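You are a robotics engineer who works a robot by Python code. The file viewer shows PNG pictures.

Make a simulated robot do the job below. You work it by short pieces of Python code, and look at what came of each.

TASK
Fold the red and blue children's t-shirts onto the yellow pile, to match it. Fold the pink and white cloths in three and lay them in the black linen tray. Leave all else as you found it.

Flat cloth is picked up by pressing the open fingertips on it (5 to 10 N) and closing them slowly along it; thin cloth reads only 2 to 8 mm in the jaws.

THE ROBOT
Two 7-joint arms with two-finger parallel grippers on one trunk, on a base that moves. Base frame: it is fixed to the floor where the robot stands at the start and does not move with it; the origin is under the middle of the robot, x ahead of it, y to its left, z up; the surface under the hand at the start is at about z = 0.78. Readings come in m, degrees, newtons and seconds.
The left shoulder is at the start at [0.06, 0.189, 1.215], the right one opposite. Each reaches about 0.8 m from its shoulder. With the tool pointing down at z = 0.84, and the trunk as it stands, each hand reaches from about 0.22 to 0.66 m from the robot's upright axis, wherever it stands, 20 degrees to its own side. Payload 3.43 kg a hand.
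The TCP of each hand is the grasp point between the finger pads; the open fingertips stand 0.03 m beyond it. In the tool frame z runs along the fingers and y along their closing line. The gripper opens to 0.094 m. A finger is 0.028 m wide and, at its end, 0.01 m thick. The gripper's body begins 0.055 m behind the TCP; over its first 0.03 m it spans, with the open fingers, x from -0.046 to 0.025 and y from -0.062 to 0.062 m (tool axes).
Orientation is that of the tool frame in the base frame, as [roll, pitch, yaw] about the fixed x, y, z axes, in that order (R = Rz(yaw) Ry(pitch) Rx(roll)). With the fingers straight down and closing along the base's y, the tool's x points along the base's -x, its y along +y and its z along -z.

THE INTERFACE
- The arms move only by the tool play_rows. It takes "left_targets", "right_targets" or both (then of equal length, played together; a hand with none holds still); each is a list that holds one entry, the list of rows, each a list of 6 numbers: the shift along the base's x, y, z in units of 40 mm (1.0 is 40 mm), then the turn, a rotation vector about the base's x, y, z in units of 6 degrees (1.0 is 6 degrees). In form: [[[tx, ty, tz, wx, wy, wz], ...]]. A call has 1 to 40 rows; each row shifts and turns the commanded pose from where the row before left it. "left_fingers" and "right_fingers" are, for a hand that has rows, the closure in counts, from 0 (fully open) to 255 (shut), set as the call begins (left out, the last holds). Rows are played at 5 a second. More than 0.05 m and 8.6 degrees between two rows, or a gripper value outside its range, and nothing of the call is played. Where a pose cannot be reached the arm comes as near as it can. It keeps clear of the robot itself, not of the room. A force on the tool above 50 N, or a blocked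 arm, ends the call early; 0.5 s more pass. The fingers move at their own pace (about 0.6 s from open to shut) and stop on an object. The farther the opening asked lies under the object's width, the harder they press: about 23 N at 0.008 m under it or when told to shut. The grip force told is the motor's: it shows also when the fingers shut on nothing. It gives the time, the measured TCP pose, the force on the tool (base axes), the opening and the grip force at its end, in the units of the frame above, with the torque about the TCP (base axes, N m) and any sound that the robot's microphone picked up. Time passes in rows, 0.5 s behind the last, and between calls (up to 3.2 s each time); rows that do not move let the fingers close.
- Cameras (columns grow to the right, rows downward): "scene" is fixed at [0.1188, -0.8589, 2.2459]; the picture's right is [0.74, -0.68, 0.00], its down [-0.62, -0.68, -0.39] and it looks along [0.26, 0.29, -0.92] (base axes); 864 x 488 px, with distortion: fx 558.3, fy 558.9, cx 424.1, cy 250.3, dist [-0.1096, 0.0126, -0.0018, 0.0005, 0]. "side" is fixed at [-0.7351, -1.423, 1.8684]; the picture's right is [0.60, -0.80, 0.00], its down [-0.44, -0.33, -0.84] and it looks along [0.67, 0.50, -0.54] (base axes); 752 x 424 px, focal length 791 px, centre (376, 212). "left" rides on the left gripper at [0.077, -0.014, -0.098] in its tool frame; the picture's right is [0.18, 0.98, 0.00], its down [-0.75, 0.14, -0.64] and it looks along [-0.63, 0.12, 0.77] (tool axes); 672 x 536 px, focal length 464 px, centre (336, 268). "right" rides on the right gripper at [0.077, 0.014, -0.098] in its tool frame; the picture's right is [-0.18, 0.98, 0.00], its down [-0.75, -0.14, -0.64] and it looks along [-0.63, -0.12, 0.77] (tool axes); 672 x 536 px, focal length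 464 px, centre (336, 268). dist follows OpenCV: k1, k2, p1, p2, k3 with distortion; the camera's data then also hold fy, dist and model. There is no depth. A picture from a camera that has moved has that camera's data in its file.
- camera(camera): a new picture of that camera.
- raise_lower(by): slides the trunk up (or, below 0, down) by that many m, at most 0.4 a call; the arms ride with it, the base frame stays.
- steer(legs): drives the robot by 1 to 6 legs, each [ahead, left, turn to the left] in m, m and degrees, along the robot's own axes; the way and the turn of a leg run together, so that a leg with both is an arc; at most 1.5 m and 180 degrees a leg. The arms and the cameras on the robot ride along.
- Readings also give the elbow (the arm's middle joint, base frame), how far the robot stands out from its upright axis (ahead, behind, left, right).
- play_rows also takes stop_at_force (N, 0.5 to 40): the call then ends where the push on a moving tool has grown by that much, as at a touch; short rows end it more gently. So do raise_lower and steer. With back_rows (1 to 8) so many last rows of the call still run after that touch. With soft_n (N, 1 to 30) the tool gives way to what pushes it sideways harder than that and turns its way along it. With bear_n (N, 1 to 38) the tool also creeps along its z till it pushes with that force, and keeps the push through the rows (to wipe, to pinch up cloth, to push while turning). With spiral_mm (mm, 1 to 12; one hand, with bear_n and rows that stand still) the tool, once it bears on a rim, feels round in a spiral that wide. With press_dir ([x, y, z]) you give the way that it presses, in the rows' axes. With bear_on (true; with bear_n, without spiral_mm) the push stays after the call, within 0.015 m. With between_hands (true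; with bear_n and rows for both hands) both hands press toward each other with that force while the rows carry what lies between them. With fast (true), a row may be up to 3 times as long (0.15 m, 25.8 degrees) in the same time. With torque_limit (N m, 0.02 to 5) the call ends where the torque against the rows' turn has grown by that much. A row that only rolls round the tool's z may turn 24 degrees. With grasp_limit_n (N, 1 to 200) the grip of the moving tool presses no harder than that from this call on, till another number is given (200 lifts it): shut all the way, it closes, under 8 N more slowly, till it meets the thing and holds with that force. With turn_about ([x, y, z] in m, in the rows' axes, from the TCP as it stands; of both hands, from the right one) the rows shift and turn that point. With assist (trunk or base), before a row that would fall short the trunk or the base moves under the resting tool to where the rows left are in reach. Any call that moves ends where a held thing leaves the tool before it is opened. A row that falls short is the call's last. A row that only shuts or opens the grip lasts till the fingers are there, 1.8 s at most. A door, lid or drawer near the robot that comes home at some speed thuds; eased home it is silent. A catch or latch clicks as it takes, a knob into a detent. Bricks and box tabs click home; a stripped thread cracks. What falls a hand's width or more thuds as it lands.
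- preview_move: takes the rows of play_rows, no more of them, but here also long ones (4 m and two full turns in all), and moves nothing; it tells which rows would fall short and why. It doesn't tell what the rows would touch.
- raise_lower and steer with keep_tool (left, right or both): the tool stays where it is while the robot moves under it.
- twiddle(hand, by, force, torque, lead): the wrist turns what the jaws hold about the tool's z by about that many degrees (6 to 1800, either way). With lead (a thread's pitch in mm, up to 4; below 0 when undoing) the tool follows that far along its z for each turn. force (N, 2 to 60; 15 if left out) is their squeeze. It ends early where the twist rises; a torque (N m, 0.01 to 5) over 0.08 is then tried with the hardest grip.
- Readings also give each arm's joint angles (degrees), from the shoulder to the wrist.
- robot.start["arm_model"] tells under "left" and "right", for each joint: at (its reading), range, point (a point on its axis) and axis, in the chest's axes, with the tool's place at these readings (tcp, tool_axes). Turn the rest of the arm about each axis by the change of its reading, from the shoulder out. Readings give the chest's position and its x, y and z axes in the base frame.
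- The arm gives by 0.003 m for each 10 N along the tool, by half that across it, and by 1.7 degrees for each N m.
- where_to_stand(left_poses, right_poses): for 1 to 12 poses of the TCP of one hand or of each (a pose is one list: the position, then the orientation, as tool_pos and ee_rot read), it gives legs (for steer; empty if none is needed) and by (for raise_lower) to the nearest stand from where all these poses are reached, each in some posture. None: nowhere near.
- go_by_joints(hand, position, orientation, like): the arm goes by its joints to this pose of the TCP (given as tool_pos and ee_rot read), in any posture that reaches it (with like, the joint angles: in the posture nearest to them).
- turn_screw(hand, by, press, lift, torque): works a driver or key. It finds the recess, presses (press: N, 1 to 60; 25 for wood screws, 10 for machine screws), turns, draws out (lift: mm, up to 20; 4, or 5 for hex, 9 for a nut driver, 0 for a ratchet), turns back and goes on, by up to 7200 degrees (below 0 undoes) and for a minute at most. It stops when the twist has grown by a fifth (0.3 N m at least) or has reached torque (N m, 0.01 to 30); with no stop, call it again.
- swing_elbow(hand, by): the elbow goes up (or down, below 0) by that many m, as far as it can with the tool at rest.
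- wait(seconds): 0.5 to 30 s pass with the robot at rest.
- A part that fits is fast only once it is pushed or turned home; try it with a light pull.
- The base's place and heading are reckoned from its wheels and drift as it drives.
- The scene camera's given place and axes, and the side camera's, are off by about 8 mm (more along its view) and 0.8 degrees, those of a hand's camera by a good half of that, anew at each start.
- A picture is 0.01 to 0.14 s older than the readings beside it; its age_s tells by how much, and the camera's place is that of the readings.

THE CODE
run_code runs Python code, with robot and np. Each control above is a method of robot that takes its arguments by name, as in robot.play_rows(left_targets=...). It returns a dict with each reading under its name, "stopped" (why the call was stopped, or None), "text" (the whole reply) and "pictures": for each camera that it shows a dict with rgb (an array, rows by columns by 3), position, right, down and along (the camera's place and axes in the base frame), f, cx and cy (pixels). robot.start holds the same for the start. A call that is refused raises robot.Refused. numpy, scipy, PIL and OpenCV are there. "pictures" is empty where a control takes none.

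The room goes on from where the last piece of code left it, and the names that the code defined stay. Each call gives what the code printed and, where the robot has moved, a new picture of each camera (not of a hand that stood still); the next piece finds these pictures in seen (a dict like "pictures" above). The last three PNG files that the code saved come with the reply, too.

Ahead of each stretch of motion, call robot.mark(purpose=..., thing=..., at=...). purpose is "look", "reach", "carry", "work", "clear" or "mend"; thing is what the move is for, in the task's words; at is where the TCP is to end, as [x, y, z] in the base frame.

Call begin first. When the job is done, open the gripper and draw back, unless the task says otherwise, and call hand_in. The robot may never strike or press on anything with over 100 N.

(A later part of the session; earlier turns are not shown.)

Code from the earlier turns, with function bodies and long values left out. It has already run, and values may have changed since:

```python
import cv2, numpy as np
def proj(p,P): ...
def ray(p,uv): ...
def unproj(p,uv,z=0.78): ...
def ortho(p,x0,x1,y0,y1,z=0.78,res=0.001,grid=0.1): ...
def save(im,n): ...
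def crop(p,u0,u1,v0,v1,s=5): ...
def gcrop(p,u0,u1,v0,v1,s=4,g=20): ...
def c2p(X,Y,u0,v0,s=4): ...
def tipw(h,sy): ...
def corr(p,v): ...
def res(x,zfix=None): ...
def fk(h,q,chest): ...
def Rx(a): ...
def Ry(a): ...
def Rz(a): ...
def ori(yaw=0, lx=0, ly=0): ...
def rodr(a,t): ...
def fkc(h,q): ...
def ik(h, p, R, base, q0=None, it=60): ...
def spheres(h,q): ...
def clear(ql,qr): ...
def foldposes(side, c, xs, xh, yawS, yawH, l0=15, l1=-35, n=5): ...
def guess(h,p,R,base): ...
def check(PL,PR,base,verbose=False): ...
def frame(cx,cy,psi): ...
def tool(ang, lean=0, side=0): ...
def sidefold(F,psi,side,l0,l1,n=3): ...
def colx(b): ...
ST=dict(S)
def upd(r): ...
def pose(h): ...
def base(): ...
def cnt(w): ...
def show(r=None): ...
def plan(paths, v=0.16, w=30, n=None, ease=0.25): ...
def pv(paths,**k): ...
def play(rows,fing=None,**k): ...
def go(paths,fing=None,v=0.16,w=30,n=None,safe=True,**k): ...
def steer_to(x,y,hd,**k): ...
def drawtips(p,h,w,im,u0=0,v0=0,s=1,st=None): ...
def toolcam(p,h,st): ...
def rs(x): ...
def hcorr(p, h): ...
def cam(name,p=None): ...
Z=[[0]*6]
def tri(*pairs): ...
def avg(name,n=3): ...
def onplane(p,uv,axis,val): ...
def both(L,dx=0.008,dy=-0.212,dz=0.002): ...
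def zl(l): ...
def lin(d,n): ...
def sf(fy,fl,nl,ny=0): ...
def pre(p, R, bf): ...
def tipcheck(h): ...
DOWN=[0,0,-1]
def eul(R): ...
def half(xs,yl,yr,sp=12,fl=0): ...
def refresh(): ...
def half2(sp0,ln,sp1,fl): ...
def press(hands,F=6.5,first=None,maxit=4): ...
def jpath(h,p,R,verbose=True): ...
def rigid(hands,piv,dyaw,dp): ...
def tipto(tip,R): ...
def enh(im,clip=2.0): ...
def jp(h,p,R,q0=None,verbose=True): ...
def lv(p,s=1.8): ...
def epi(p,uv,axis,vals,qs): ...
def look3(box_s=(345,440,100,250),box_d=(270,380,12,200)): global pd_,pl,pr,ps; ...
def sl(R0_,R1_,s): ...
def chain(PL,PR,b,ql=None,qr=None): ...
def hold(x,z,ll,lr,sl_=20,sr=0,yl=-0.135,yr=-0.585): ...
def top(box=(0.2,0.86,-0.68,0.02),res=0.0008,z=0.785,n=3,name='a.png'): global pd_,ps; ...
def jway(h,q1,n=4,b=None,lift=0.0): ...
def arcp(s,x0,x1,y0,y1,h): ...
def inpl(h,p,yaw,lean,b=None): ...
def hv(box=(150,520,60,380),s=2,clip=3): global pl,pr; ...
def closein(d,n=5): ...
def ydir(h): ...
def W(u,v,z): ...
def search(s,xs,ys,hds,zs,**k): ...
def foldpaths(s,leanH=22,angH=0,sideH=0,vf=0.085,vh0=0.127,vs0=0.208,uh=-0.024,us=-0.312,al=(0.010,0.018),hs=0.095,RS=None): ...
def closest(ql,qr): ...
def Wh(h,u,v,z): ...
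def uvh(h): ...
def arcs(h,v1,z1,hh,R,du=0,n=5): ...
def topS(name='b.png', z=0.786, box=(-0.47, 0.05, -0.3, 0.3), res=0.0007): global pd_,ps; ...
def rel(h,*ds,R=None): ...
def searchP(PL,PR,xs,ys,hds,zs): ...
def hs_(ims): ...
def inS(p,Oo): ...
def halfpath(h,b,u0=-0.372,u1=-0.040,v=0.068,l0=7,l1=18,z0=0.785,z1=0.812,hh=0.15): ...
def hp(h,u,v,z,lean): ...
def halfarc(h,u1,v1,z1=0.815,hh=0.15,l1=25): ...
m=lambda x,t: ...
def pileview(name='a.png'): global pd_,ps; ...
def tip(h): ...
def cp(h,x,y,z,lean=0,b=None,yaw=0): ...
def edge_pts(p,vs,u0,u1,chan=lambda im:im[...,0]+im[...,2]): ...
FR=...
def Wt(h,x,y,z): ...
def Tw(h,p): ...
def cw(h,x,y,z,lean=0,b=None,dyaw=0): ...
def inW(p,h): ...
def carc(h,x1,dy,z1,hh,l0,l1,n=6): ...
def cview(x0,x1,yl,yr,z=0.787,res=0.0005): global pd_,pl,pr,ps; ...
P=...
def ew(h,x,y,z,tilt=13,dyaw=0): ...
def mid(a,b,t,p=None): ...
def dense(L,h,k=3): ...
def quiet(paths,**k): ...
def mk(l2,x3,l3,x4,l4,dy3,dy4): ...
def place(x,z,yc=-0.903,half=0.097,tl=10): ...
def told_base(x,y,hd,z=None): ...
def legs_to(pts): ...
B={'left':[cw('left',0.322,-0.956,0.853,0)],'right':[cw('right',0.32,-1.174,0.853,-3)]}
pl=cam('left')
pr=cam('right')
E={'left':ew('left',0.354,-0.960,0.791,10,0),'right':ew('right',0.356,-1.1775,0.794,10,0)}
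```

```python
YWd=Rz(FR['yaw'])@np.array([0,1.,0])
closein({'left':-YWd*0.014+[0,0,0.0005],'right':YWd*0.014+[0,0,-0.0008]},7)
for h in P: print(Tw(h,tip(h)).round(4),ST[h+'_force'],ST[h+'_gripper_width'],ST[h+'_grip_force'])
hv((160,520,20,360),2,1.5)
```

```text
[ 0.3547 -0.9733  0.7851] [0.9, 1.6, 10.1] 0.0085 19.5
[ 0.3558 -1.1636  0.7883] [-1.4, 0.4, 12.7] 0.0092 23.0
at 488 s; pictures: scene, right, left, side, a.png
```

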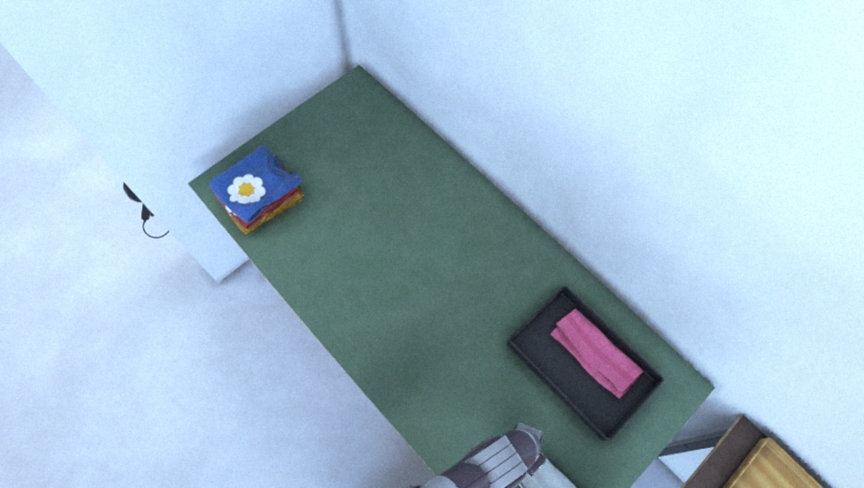

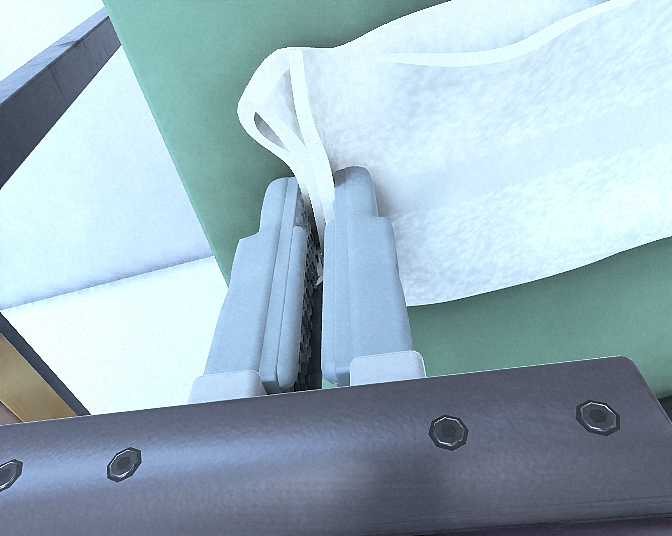

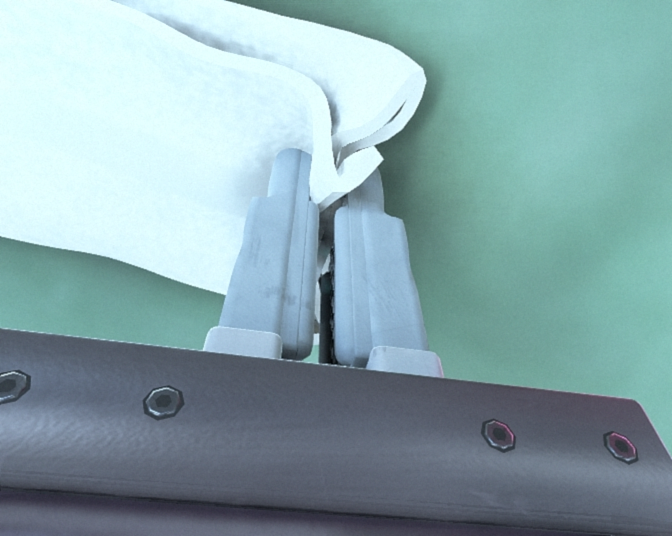

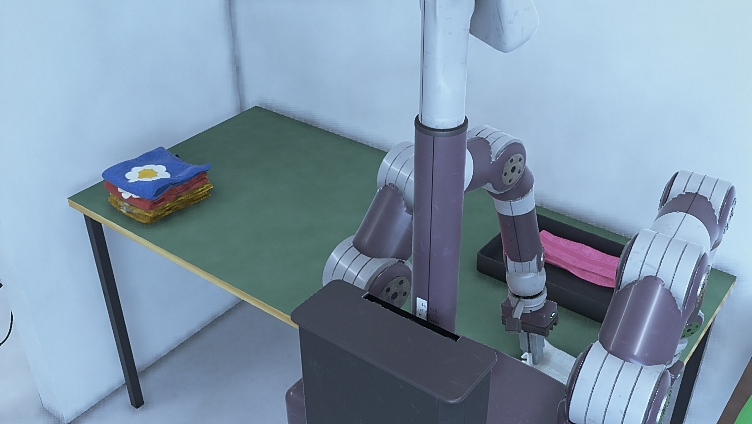

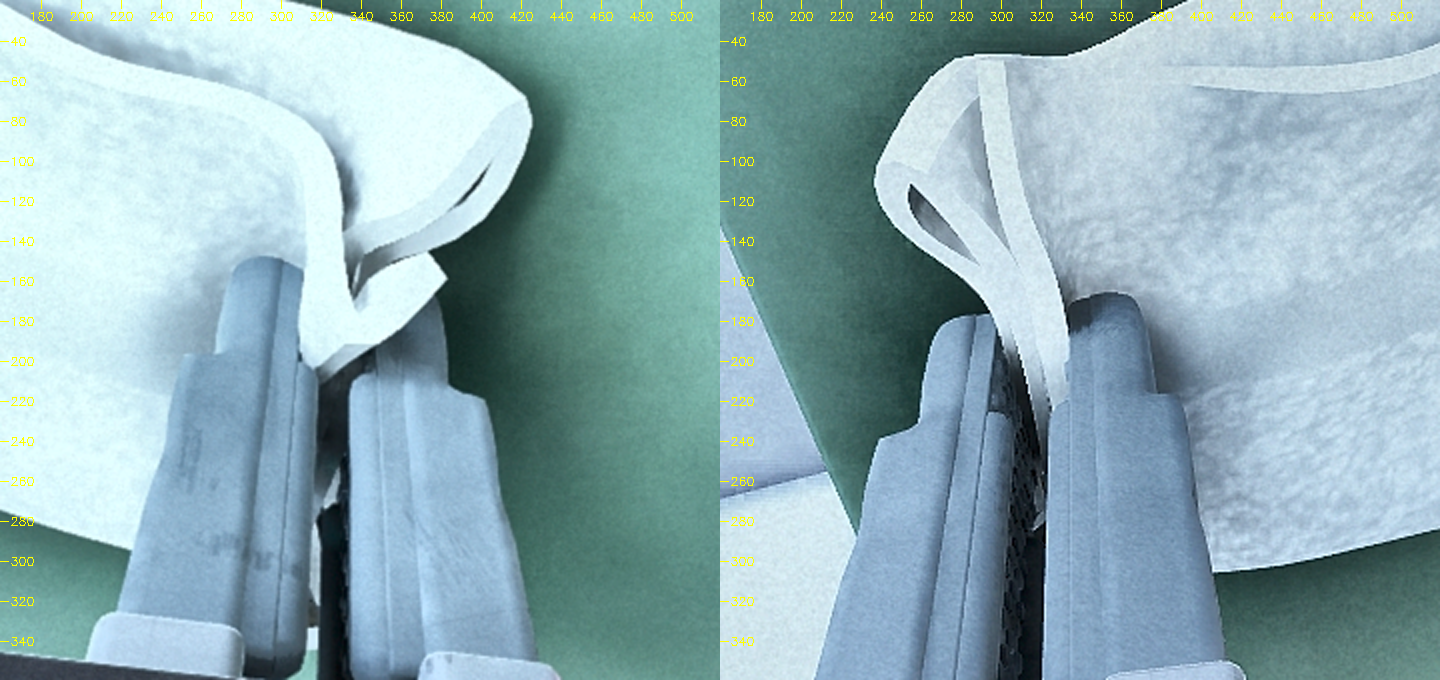

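```python
b=base();bf=told_base(0.07,-0.87,0);b1=told_base(-0.07,-0.885,0);print(b,b1,bf)
def place(x,z,yc=-0.9065,half=0.096,tl=10):
    return {'left':ew('left',x-0.002,yc+half,z,tl,0),'right':ew('right',x+0.002,yc-half,z+0.003,tl,0)}
F=place(0.594,0.893);G=place(0.594,0.797)
robot.mark(purpose='carry',thing='white cloth',at=list(map(float,G['left'][0])))
C={h:[(pose(h)[0]+[0.0,0,0.03],pose(h)[1]),(pose(h)[0]+[0.025,0,0.08],pose(h)[1]),pre(*F[h],bf)] for h in P}
ql,qr=chain(C['left'],C['right'],b);_=chain([G['left']],[G['right']],bf,ql,qr)
go(C,{'left':255,'right':255},v=0.07,grasp_limit_n=200)
for h in P: print(Tw(h,tip(h)).round(4),ST[h+'_force'],ST[h+'_gripper_width'])
ps=avg('scene',2);pd_=avg('side',2)
save(np.hstack([gcrop(ps,510,660,358,488,5),gcrop(pd_,520,670,250,380,5)]),'b.png')
```

```text
(-0.1179, -1.0539, -2.9, 1.1662) (-0.10424992258624698, -0.8904864549974287, -3.0, 1.1662) (0.03634325162303753, -0.882834045850122, -3.0, 1.1662)
[ 0.312 -0.995  0.845] [-11.  34.  47.  80.  32.  20. -19.] 0.0001 | [ 0.31  -1.197  0.848] [ -5.  47.  20.  98.  38.  17. -33.] 0.0001 [0.084 0.174]
[ 0.337 -0.995  0.895] [-10.  32.  39.  83.  24.  27. -11.] 0.0001 | [ 0.335 -1.197  0.898] [ -4.  46.  11. 100.  26.  24. -20.] 0.0001 [0.084 0.198]
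[ 0.403 -1.015  0.923] [-11.  42.  27.  71.  16.  39.  -1.] 0.0003 | [ 0.404 -1.218  0.926] [ -2.  54.   2.  87.  16.  38. -11.] 0.0 [0.083 0.265]
[ 0.557 -0.845  0.827] [-11.  56.  29.  63.  19.  32.  -5.] 0.0 | [ 0.558 -1.048  0.83 ] [ -2.  67.   5.  79.  20.  31. -15.] 0.0 [0.084 0.267]
[ 0.4466 -0.9897  0.8893] [-0.1, -0.6, -0.1] 0.0079
[ 0.4509 -1.1806  0.8914] [-0.3, 0.5, -0.1] 0.0076
at 491 s; pictures: scene, right, left, side, b.png
```

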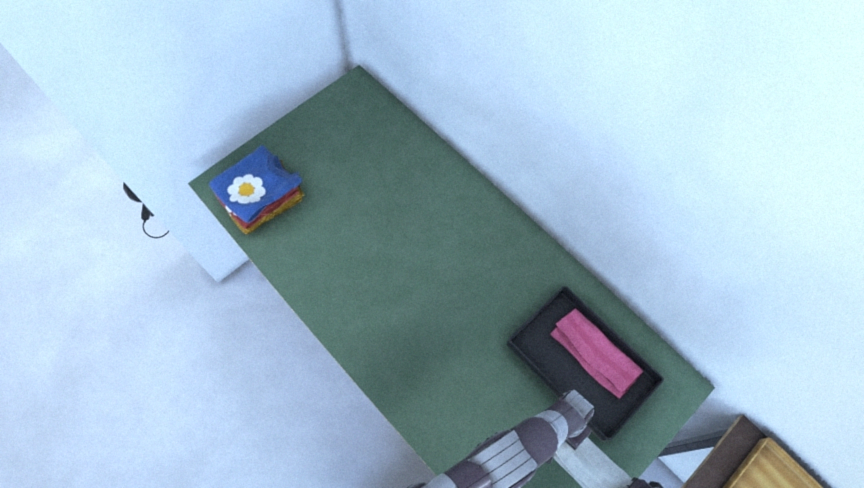

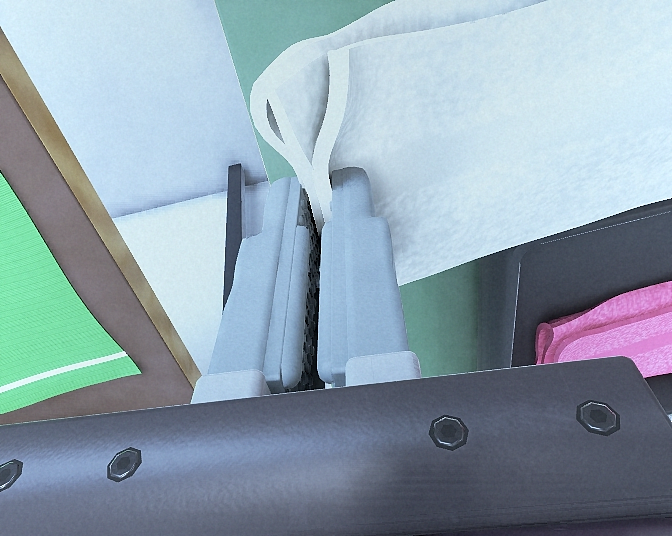

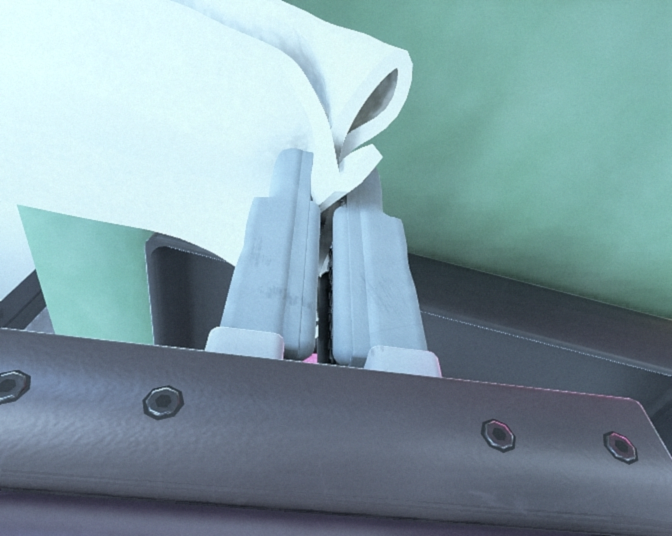

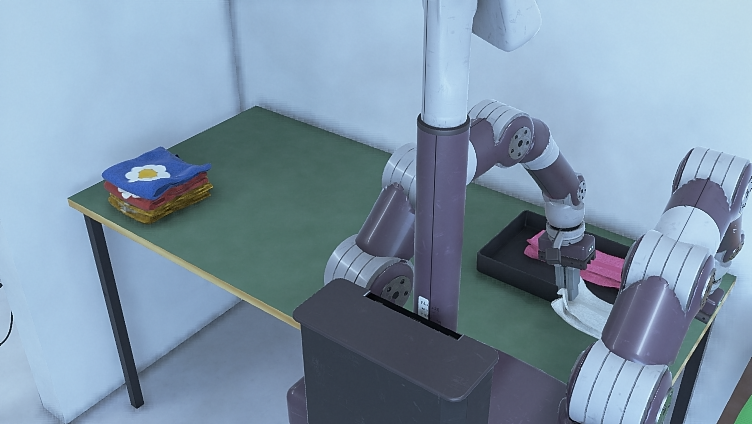

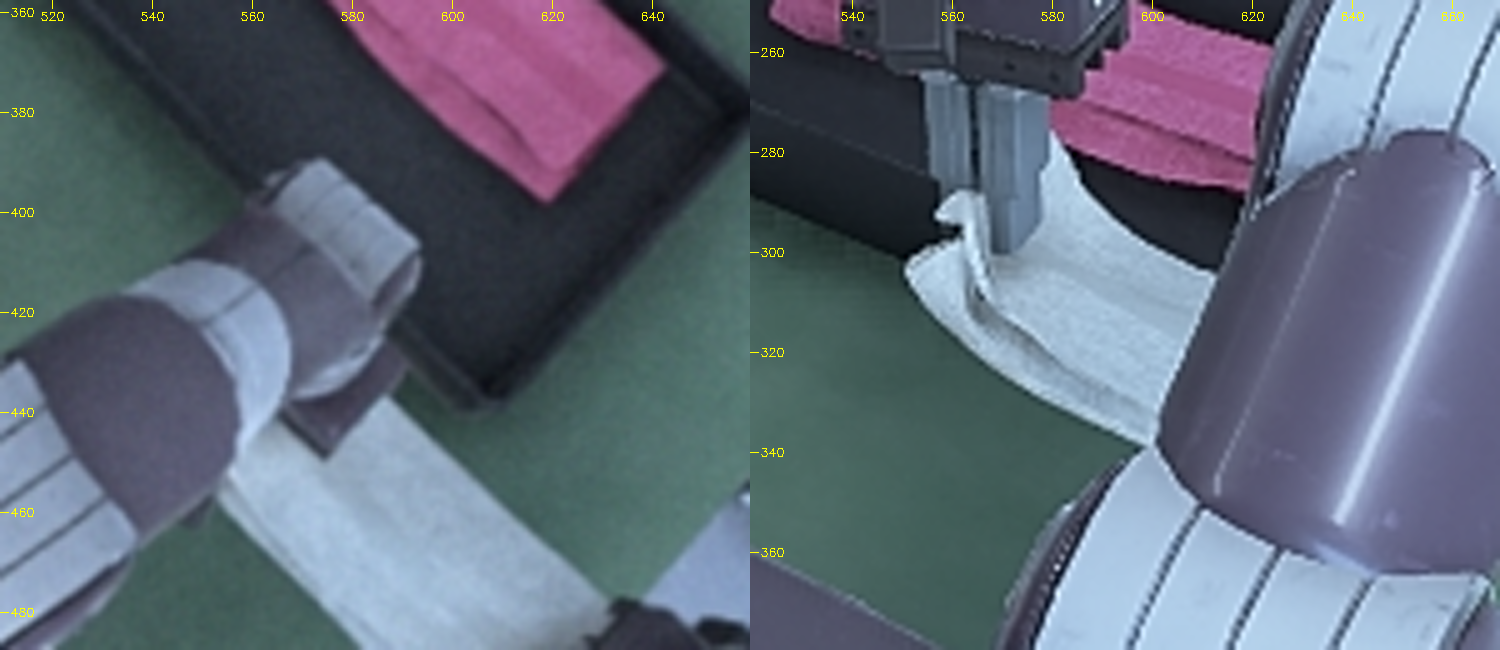

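```python
d=ray(pd_,[[600,338]])[0];o=np.array(pd_['position']);low=o+d*(0.40-o[0])/d[0];print('near edge',low)
assert low[2]>0.845
r=upd(robot.steer(legs=legs_to([b1[:3],bf[:3]])));print(r['stopped'],base())
for h in P: print(Tw(h,tip(h)).round(4),ST[h+'_force'],ST[h+'_gripper_width'])
cview(0.48,0.80,-0.68,-1.12,z=0.836,res=0.0006)
```

```text
near edge [ 0.4        -1.07533392  0.86833438]
None (0.0345, -0.881, -3.2, 1.1657)
[ 0.5951 -0.8094  0.8898] [-0.1, -0.5, 0.1] 0.0079
[ 0.5978 -1.0006  0.8919] [-0.2, 0.5, -0.4] 0.0076
at 494 s; pictures: scene, right, left, side, a.png, b.png
```

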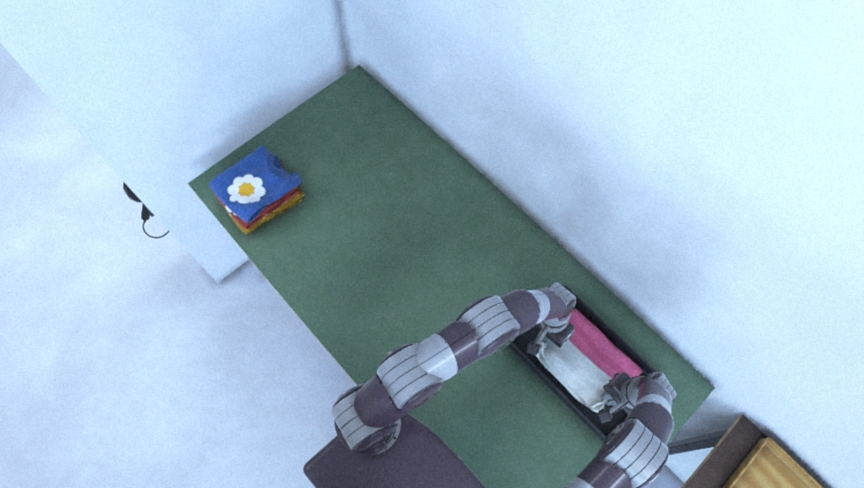

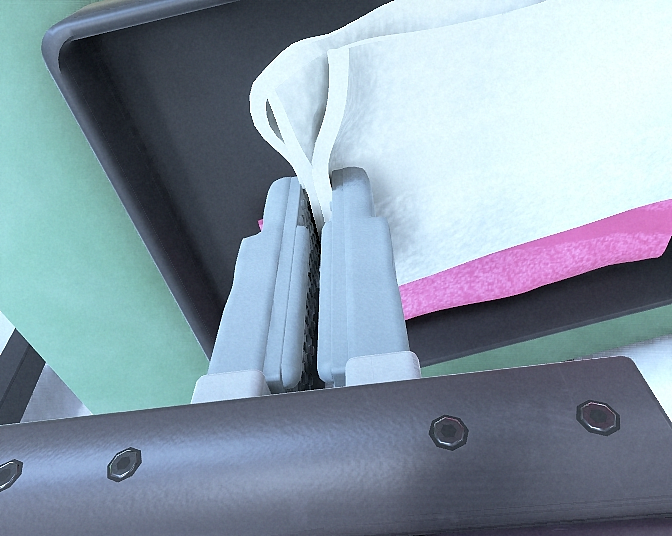

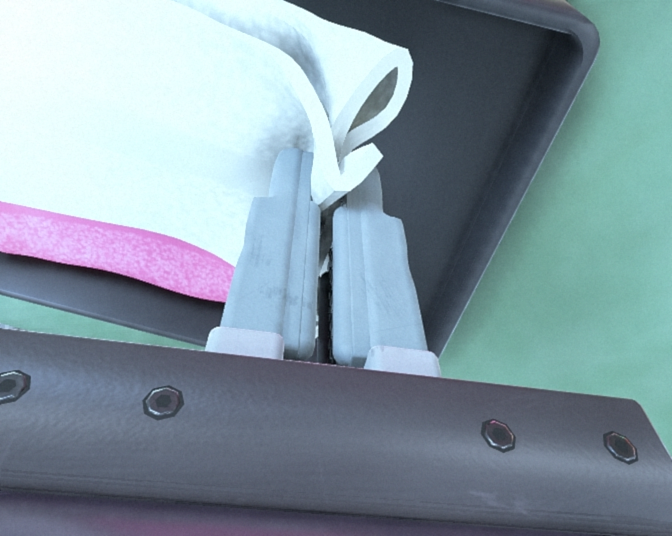

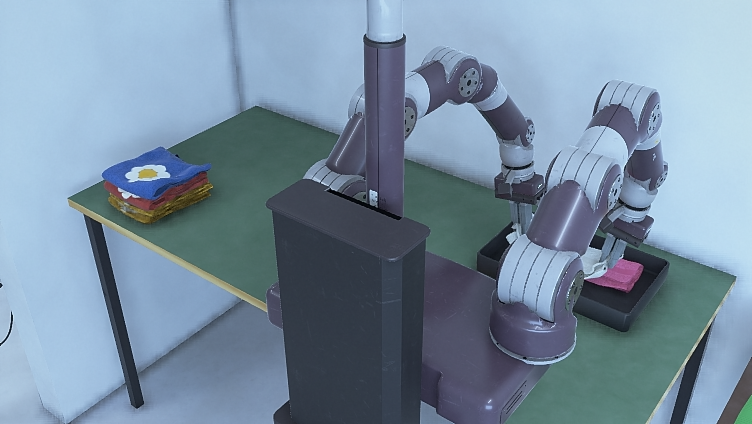

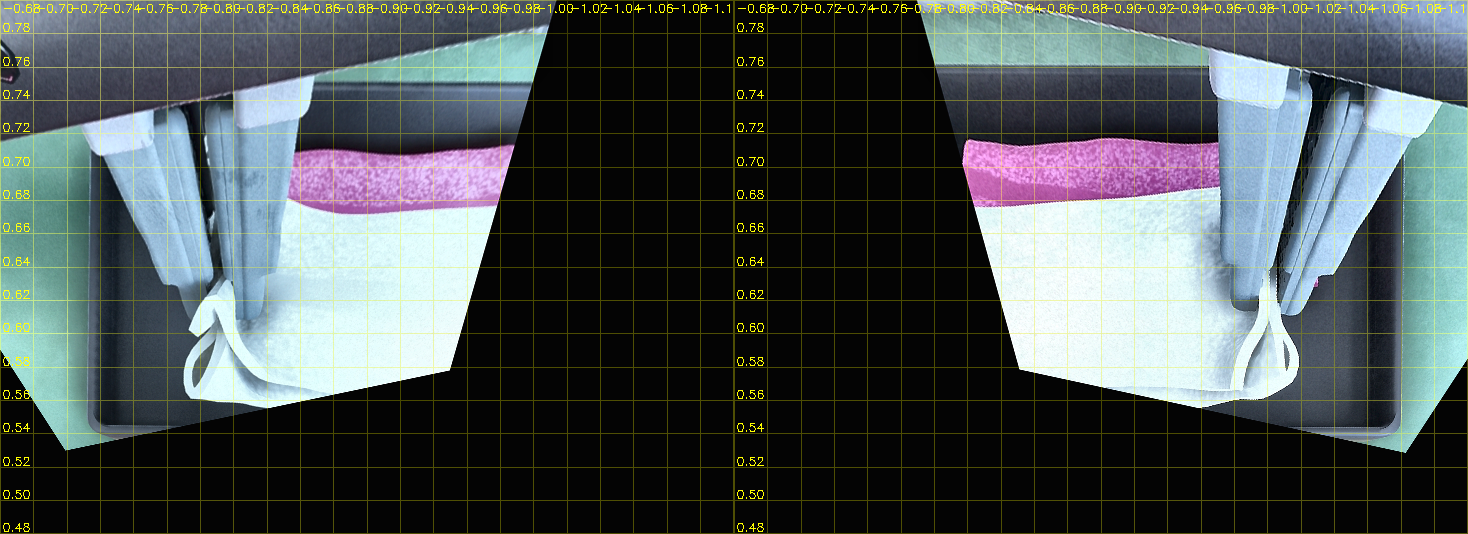

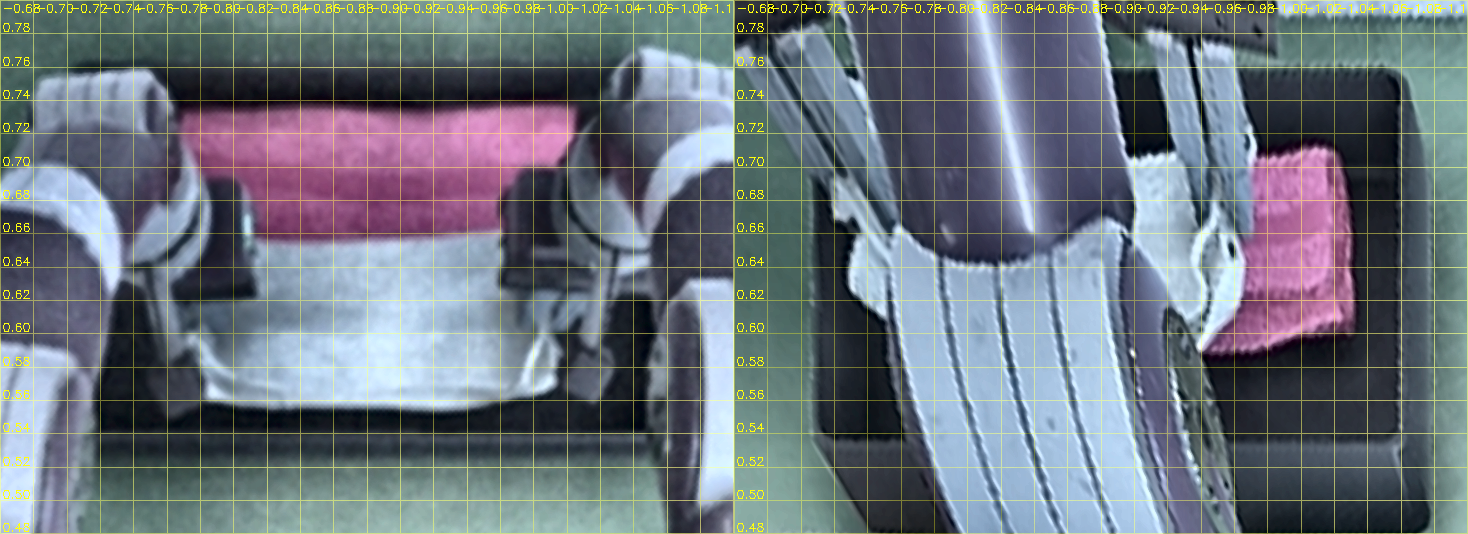

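```python
yc=-0.9075
D={'left':[ew('left',0.597,yc+0.096,0.862,10,0),ew('left',0.595,yc+0.096,0.832,10,0),ew('left',0.594,yc+0.097,0.797,10,0)],
   'right':[ew('right',0.598,yc-0.096,0.864,10,0),ew('right',0.596,yc-0.096,0.834,10,0),ew('right',0.595,yc-0.097,0.800,10,0)]}
robot.mark(purpose='carry',thing='white cloth',at=list(map(float,D['left'][-1][0])))
go(D,v=0.06)
for h in P: print(Tw(h,tip(h)).round(4),ST[h+'_force'],ST[h+'_gripper_width'])
cview(0.48,0.80,-0.68,-1.12,z=0.795,res=0.0006)
```

```text
[ 0.5942 -0.8109  0.7972] [0.4, -0.1, 0.7] 0.0078
[ 0.5951 -1.0047  0.8005] [-0.4, -0.3, 2.8] 0.0076
at 497 s; pictures: scene, right, left, side, a.png, b.png
```

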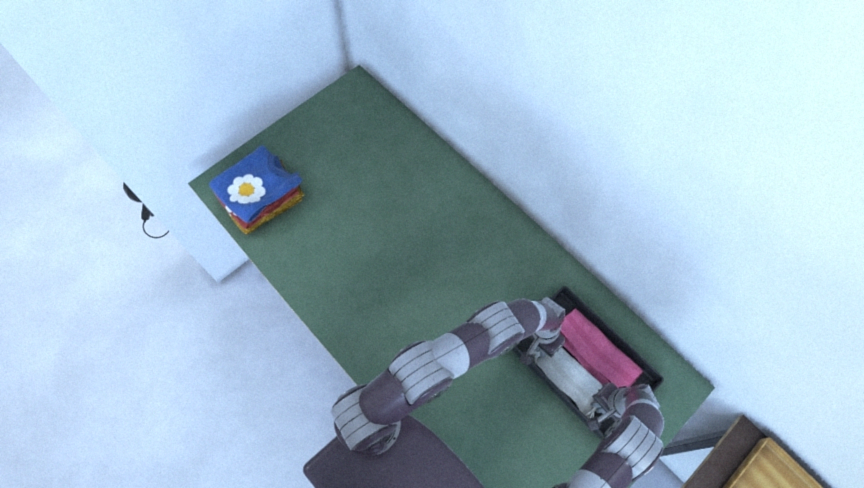

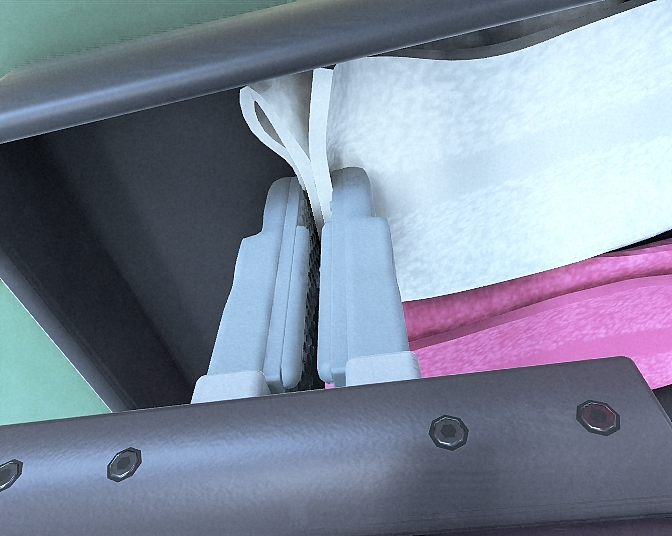

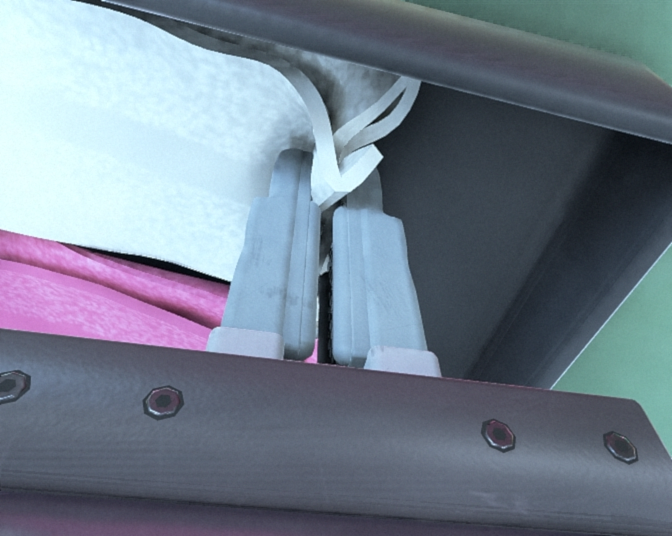

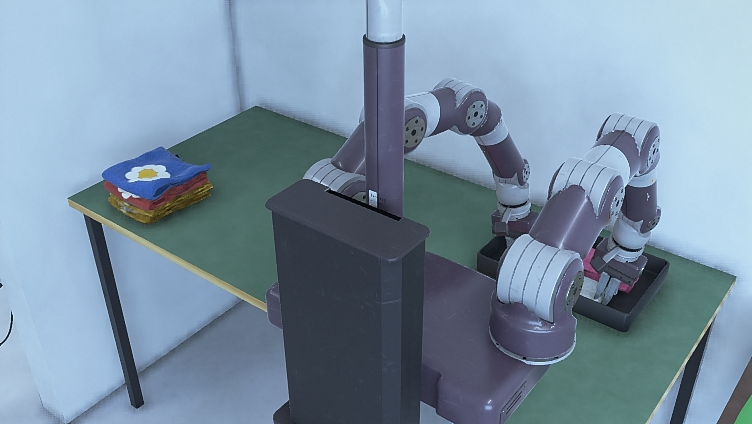

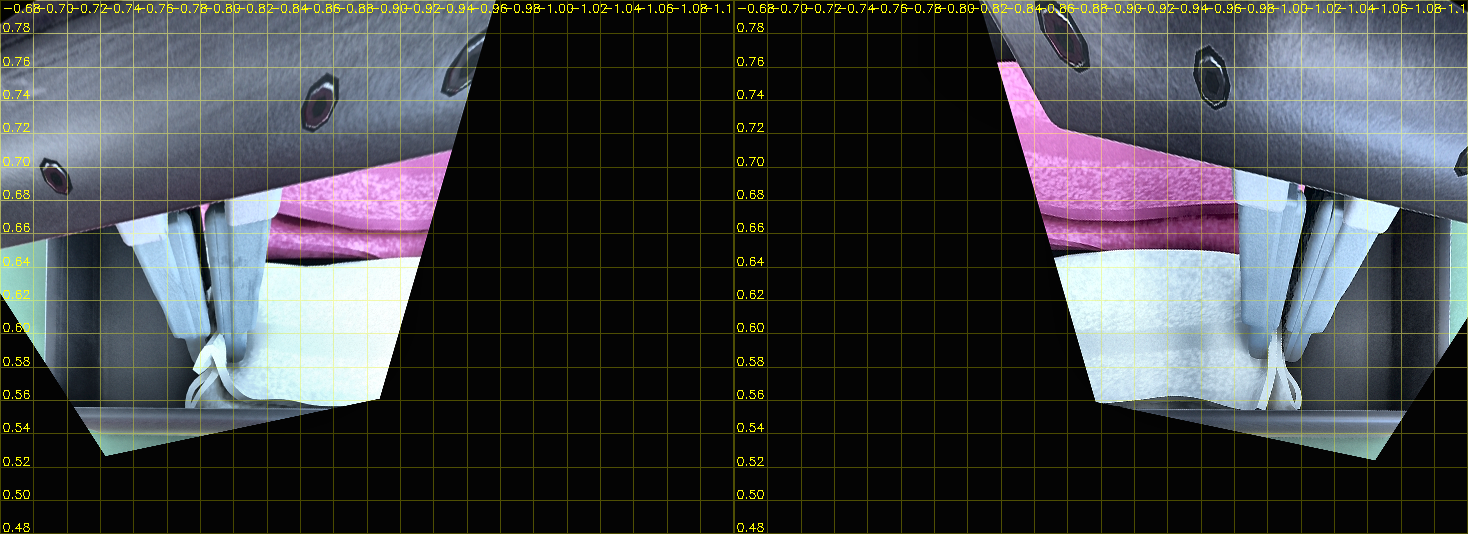

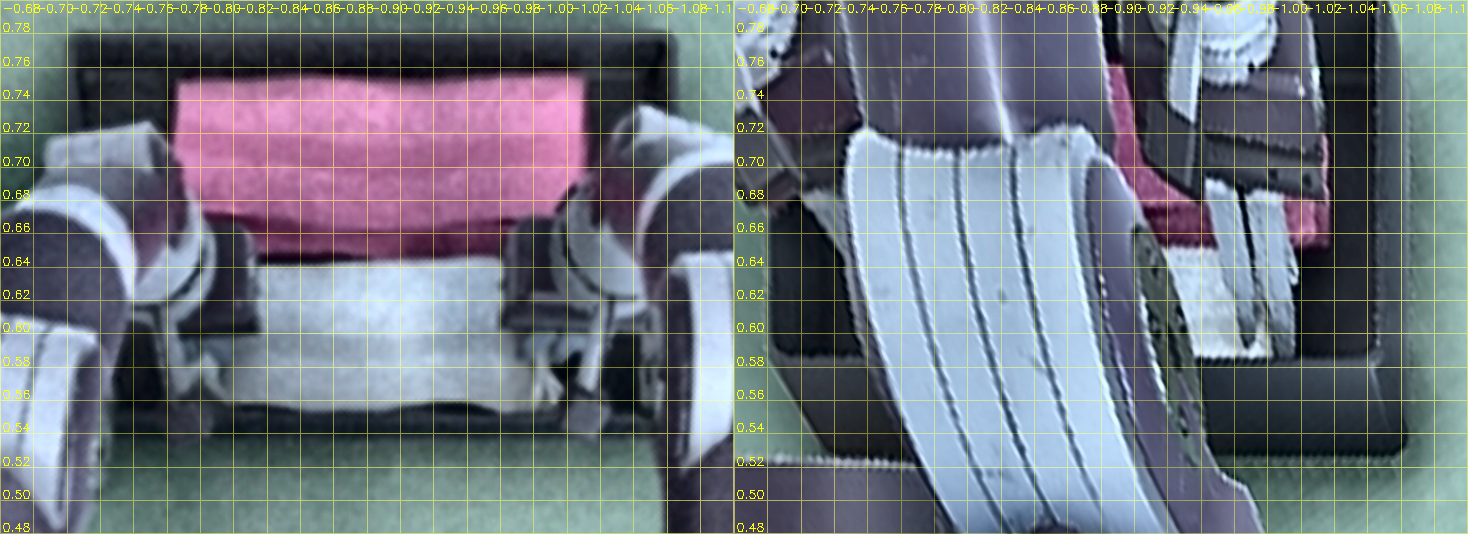

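```python
U={'left':[ew('left',0.594,-0.798,0.804,7,0),ew('left',0.594,-0.784,0.809,4,0),ew('left',0.594,-0.783,0.838,3,0),ew('left',0.585,-0.783,0.885,2,0)],
   'right':[ew('right',0.595,-1.018,0.807,7,0),ew('right',0.595,-1.031,0.812,4,0),ew('right',0.595,-1.032,0.841,3,0),ew('right',0.586,-1.032,0.888,2,0)]}
robot.mark(purpose='clear',thing='white cloth',at=list(map(float,U['left'][-1][0])))
go(U,{'left':cnt(0.03),'right':cnt(0.03)},v=0.06,w=20)
for h in P: print(Tw(h,tip(h)).round(4),ST[h+'_force'],ST[h+'_gripper_width'])
cview(0.48,0.80,-0.68,-1.12,z=0.797,res=0.0006)
```

```text
[ 0.5844 -0.7831  0.8844] [0.0, -0.4, -0.2] 0.0298
[ 0.5858 -1.0316  0.8873] [0.0, 0.2, 0.0] 0.0295
at 499 s; pictures: scene, right, left, side, a.png, b.png
```

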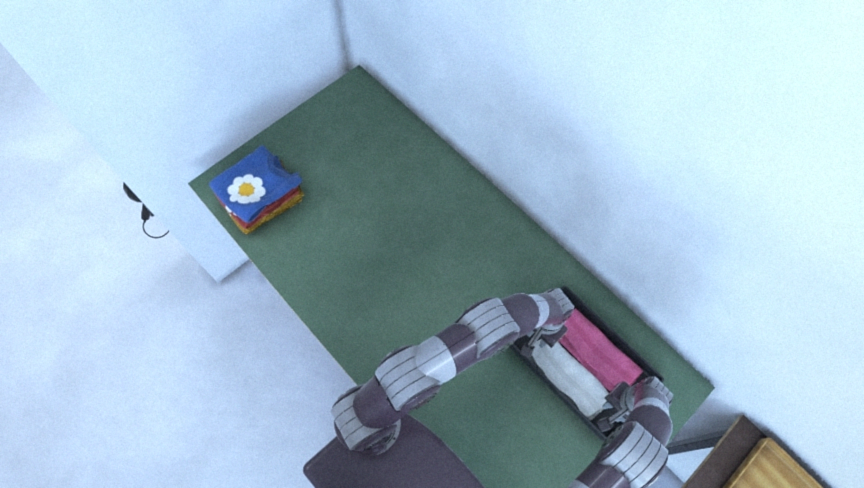

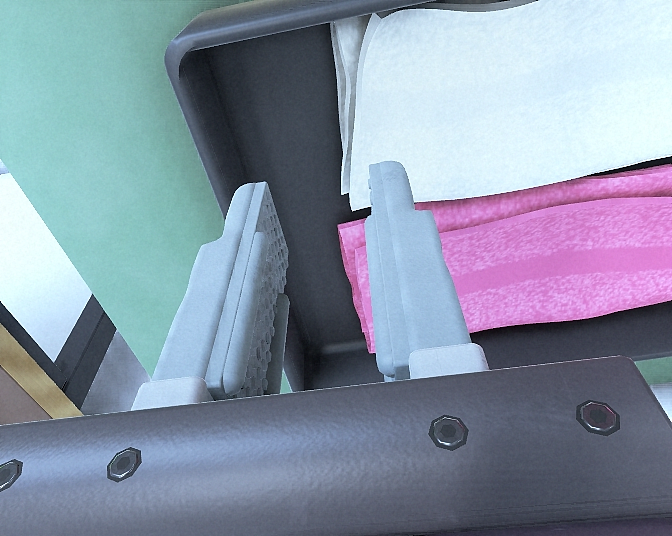

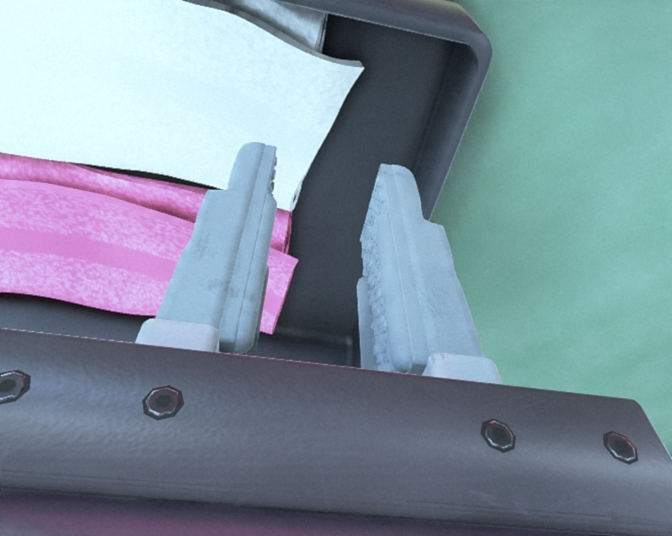

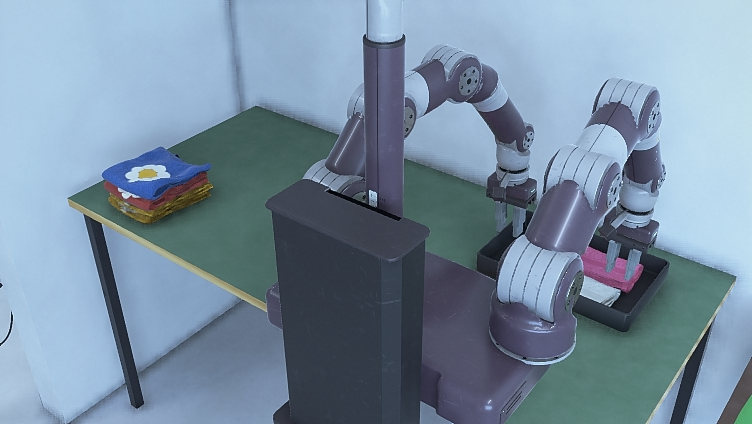

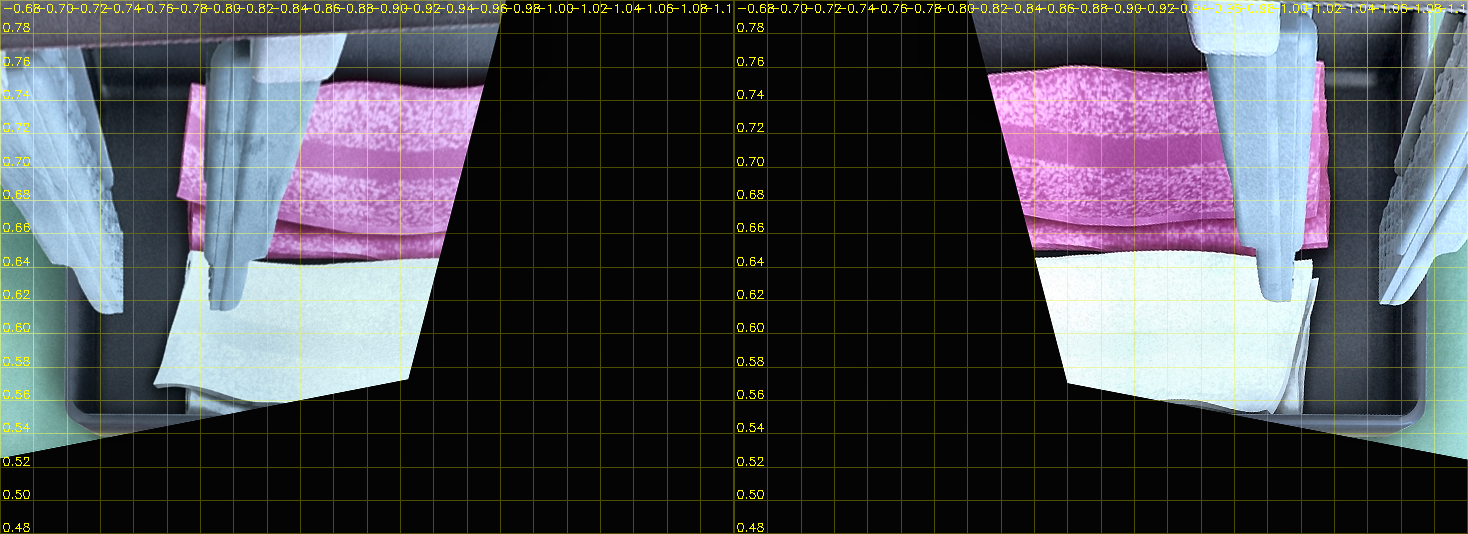

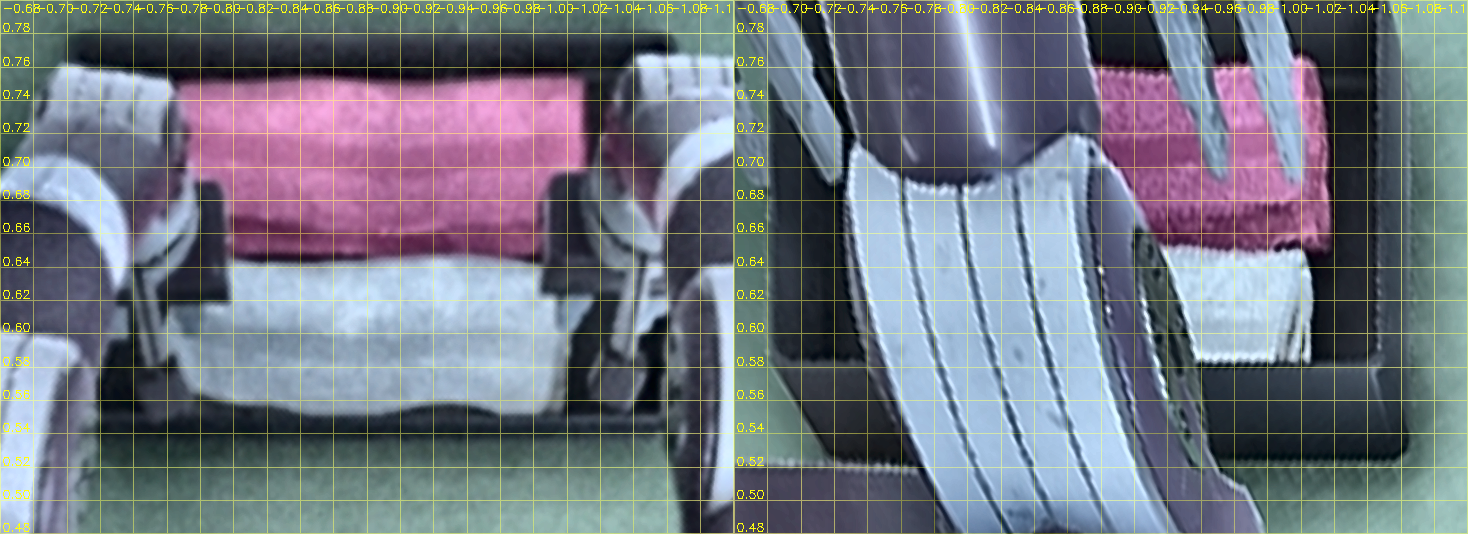

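```python
a=gcrop(dict(pl,rgb=enh(pl['rgb'],2)),130,430,0,240,3);b_=gcrop(dict(pr,rgb=enh(pr['rgb'],2)),280,580,0,240,3)
save(np.hstack([a,b_]),'a.png')
ps=avg('scene',4);pd_=avg('side',4)
save(np.hstack([gcrop(ps,500,680,290,450,4),gcrop(pd_,520,700,200,360,4)]),'b.png')
```

```text
at 499 s; pictures: a.png, b.png
```

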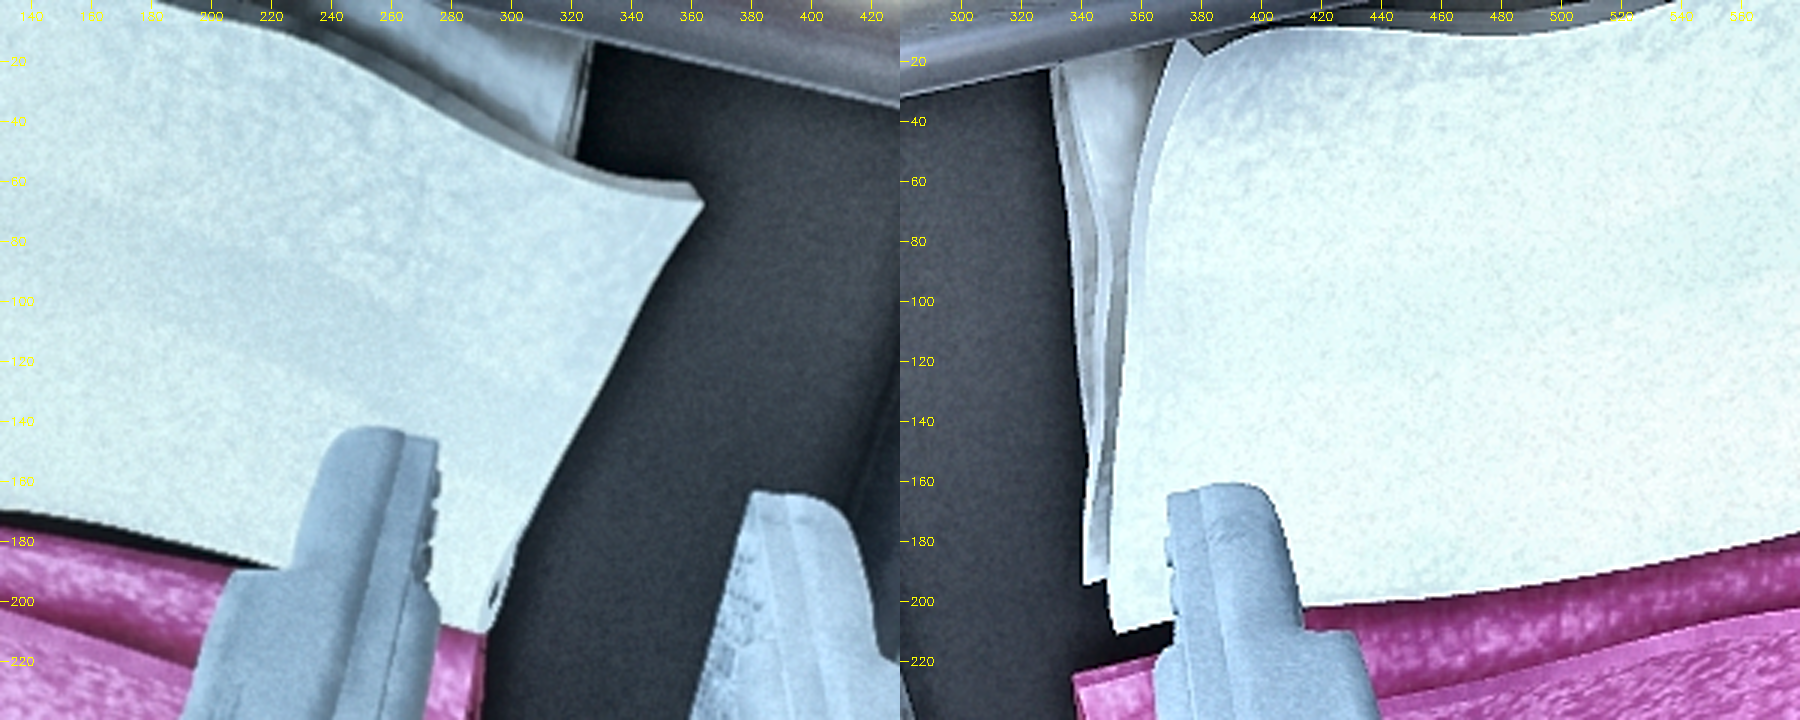

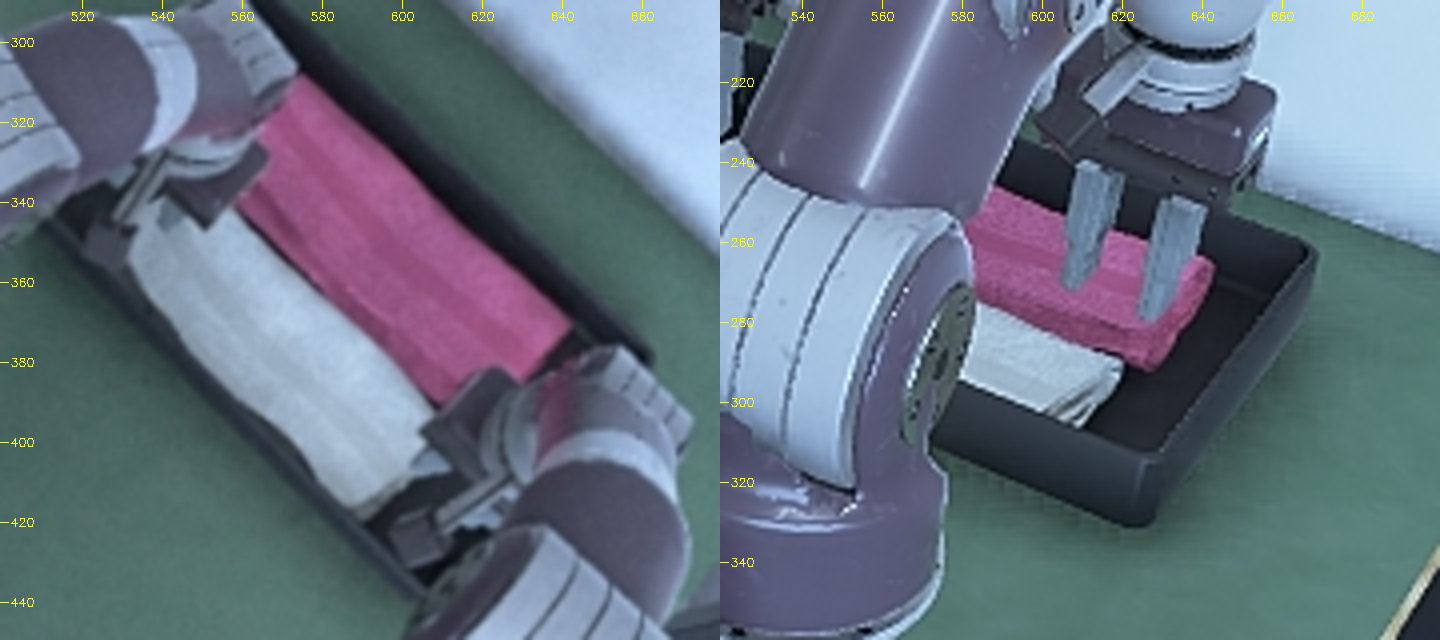

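```python
prW=inW(pr,'right');plW=inW(pl,'left')
save(np.hstack([gcrop(dict(ps,rgb=enh(ps['rgb'],2)),565,625,385,435,12,10),gcrop(dict(pd_,rgb=enh(pd_['rgb'],2)),575,635,270,320,12,10)]),'b.png')
for z in(0.80,0.81,0.82,0.83):
    X=unproj(prW,[[376,15]],z)[0];print(z,X.round(3),proj(ps,X).round(1),proj(pd_,X).round(1))
for z in(0.80,0.81,0.82):
    X=unproj(plW,[[363,66]],z)[0];print(z,X.round(3),proj(ps,X).round(1))
```

```text
0.8 [ 0.552 -1.002  0.8  ] [[585.5 415.7]] [[592.6 308.7]]
0.81 [ 0.55  -1.002  0.81 ] [[586.3 416. ]] [[593.2 305.6]]
0.82 [ 0.548 -1.003  0.82 ] [[587.1 416.2]] [[593.8 302.5]]
0.83 [ 0.546 -1.004  0.83 ] [[587.8 416.5]] [[594.4 299.4]]
0.8 [ 0.568 -0.772  0.8  ] [[526.1 347.7]]
0.81 [ 0.566 -0.773  0.81 ] [[526.2 347.6]]
0.82 [ 0.563 -0.774  0.82 ] [[526.4 347.6]]
at 499 s; pictures: b.png
```

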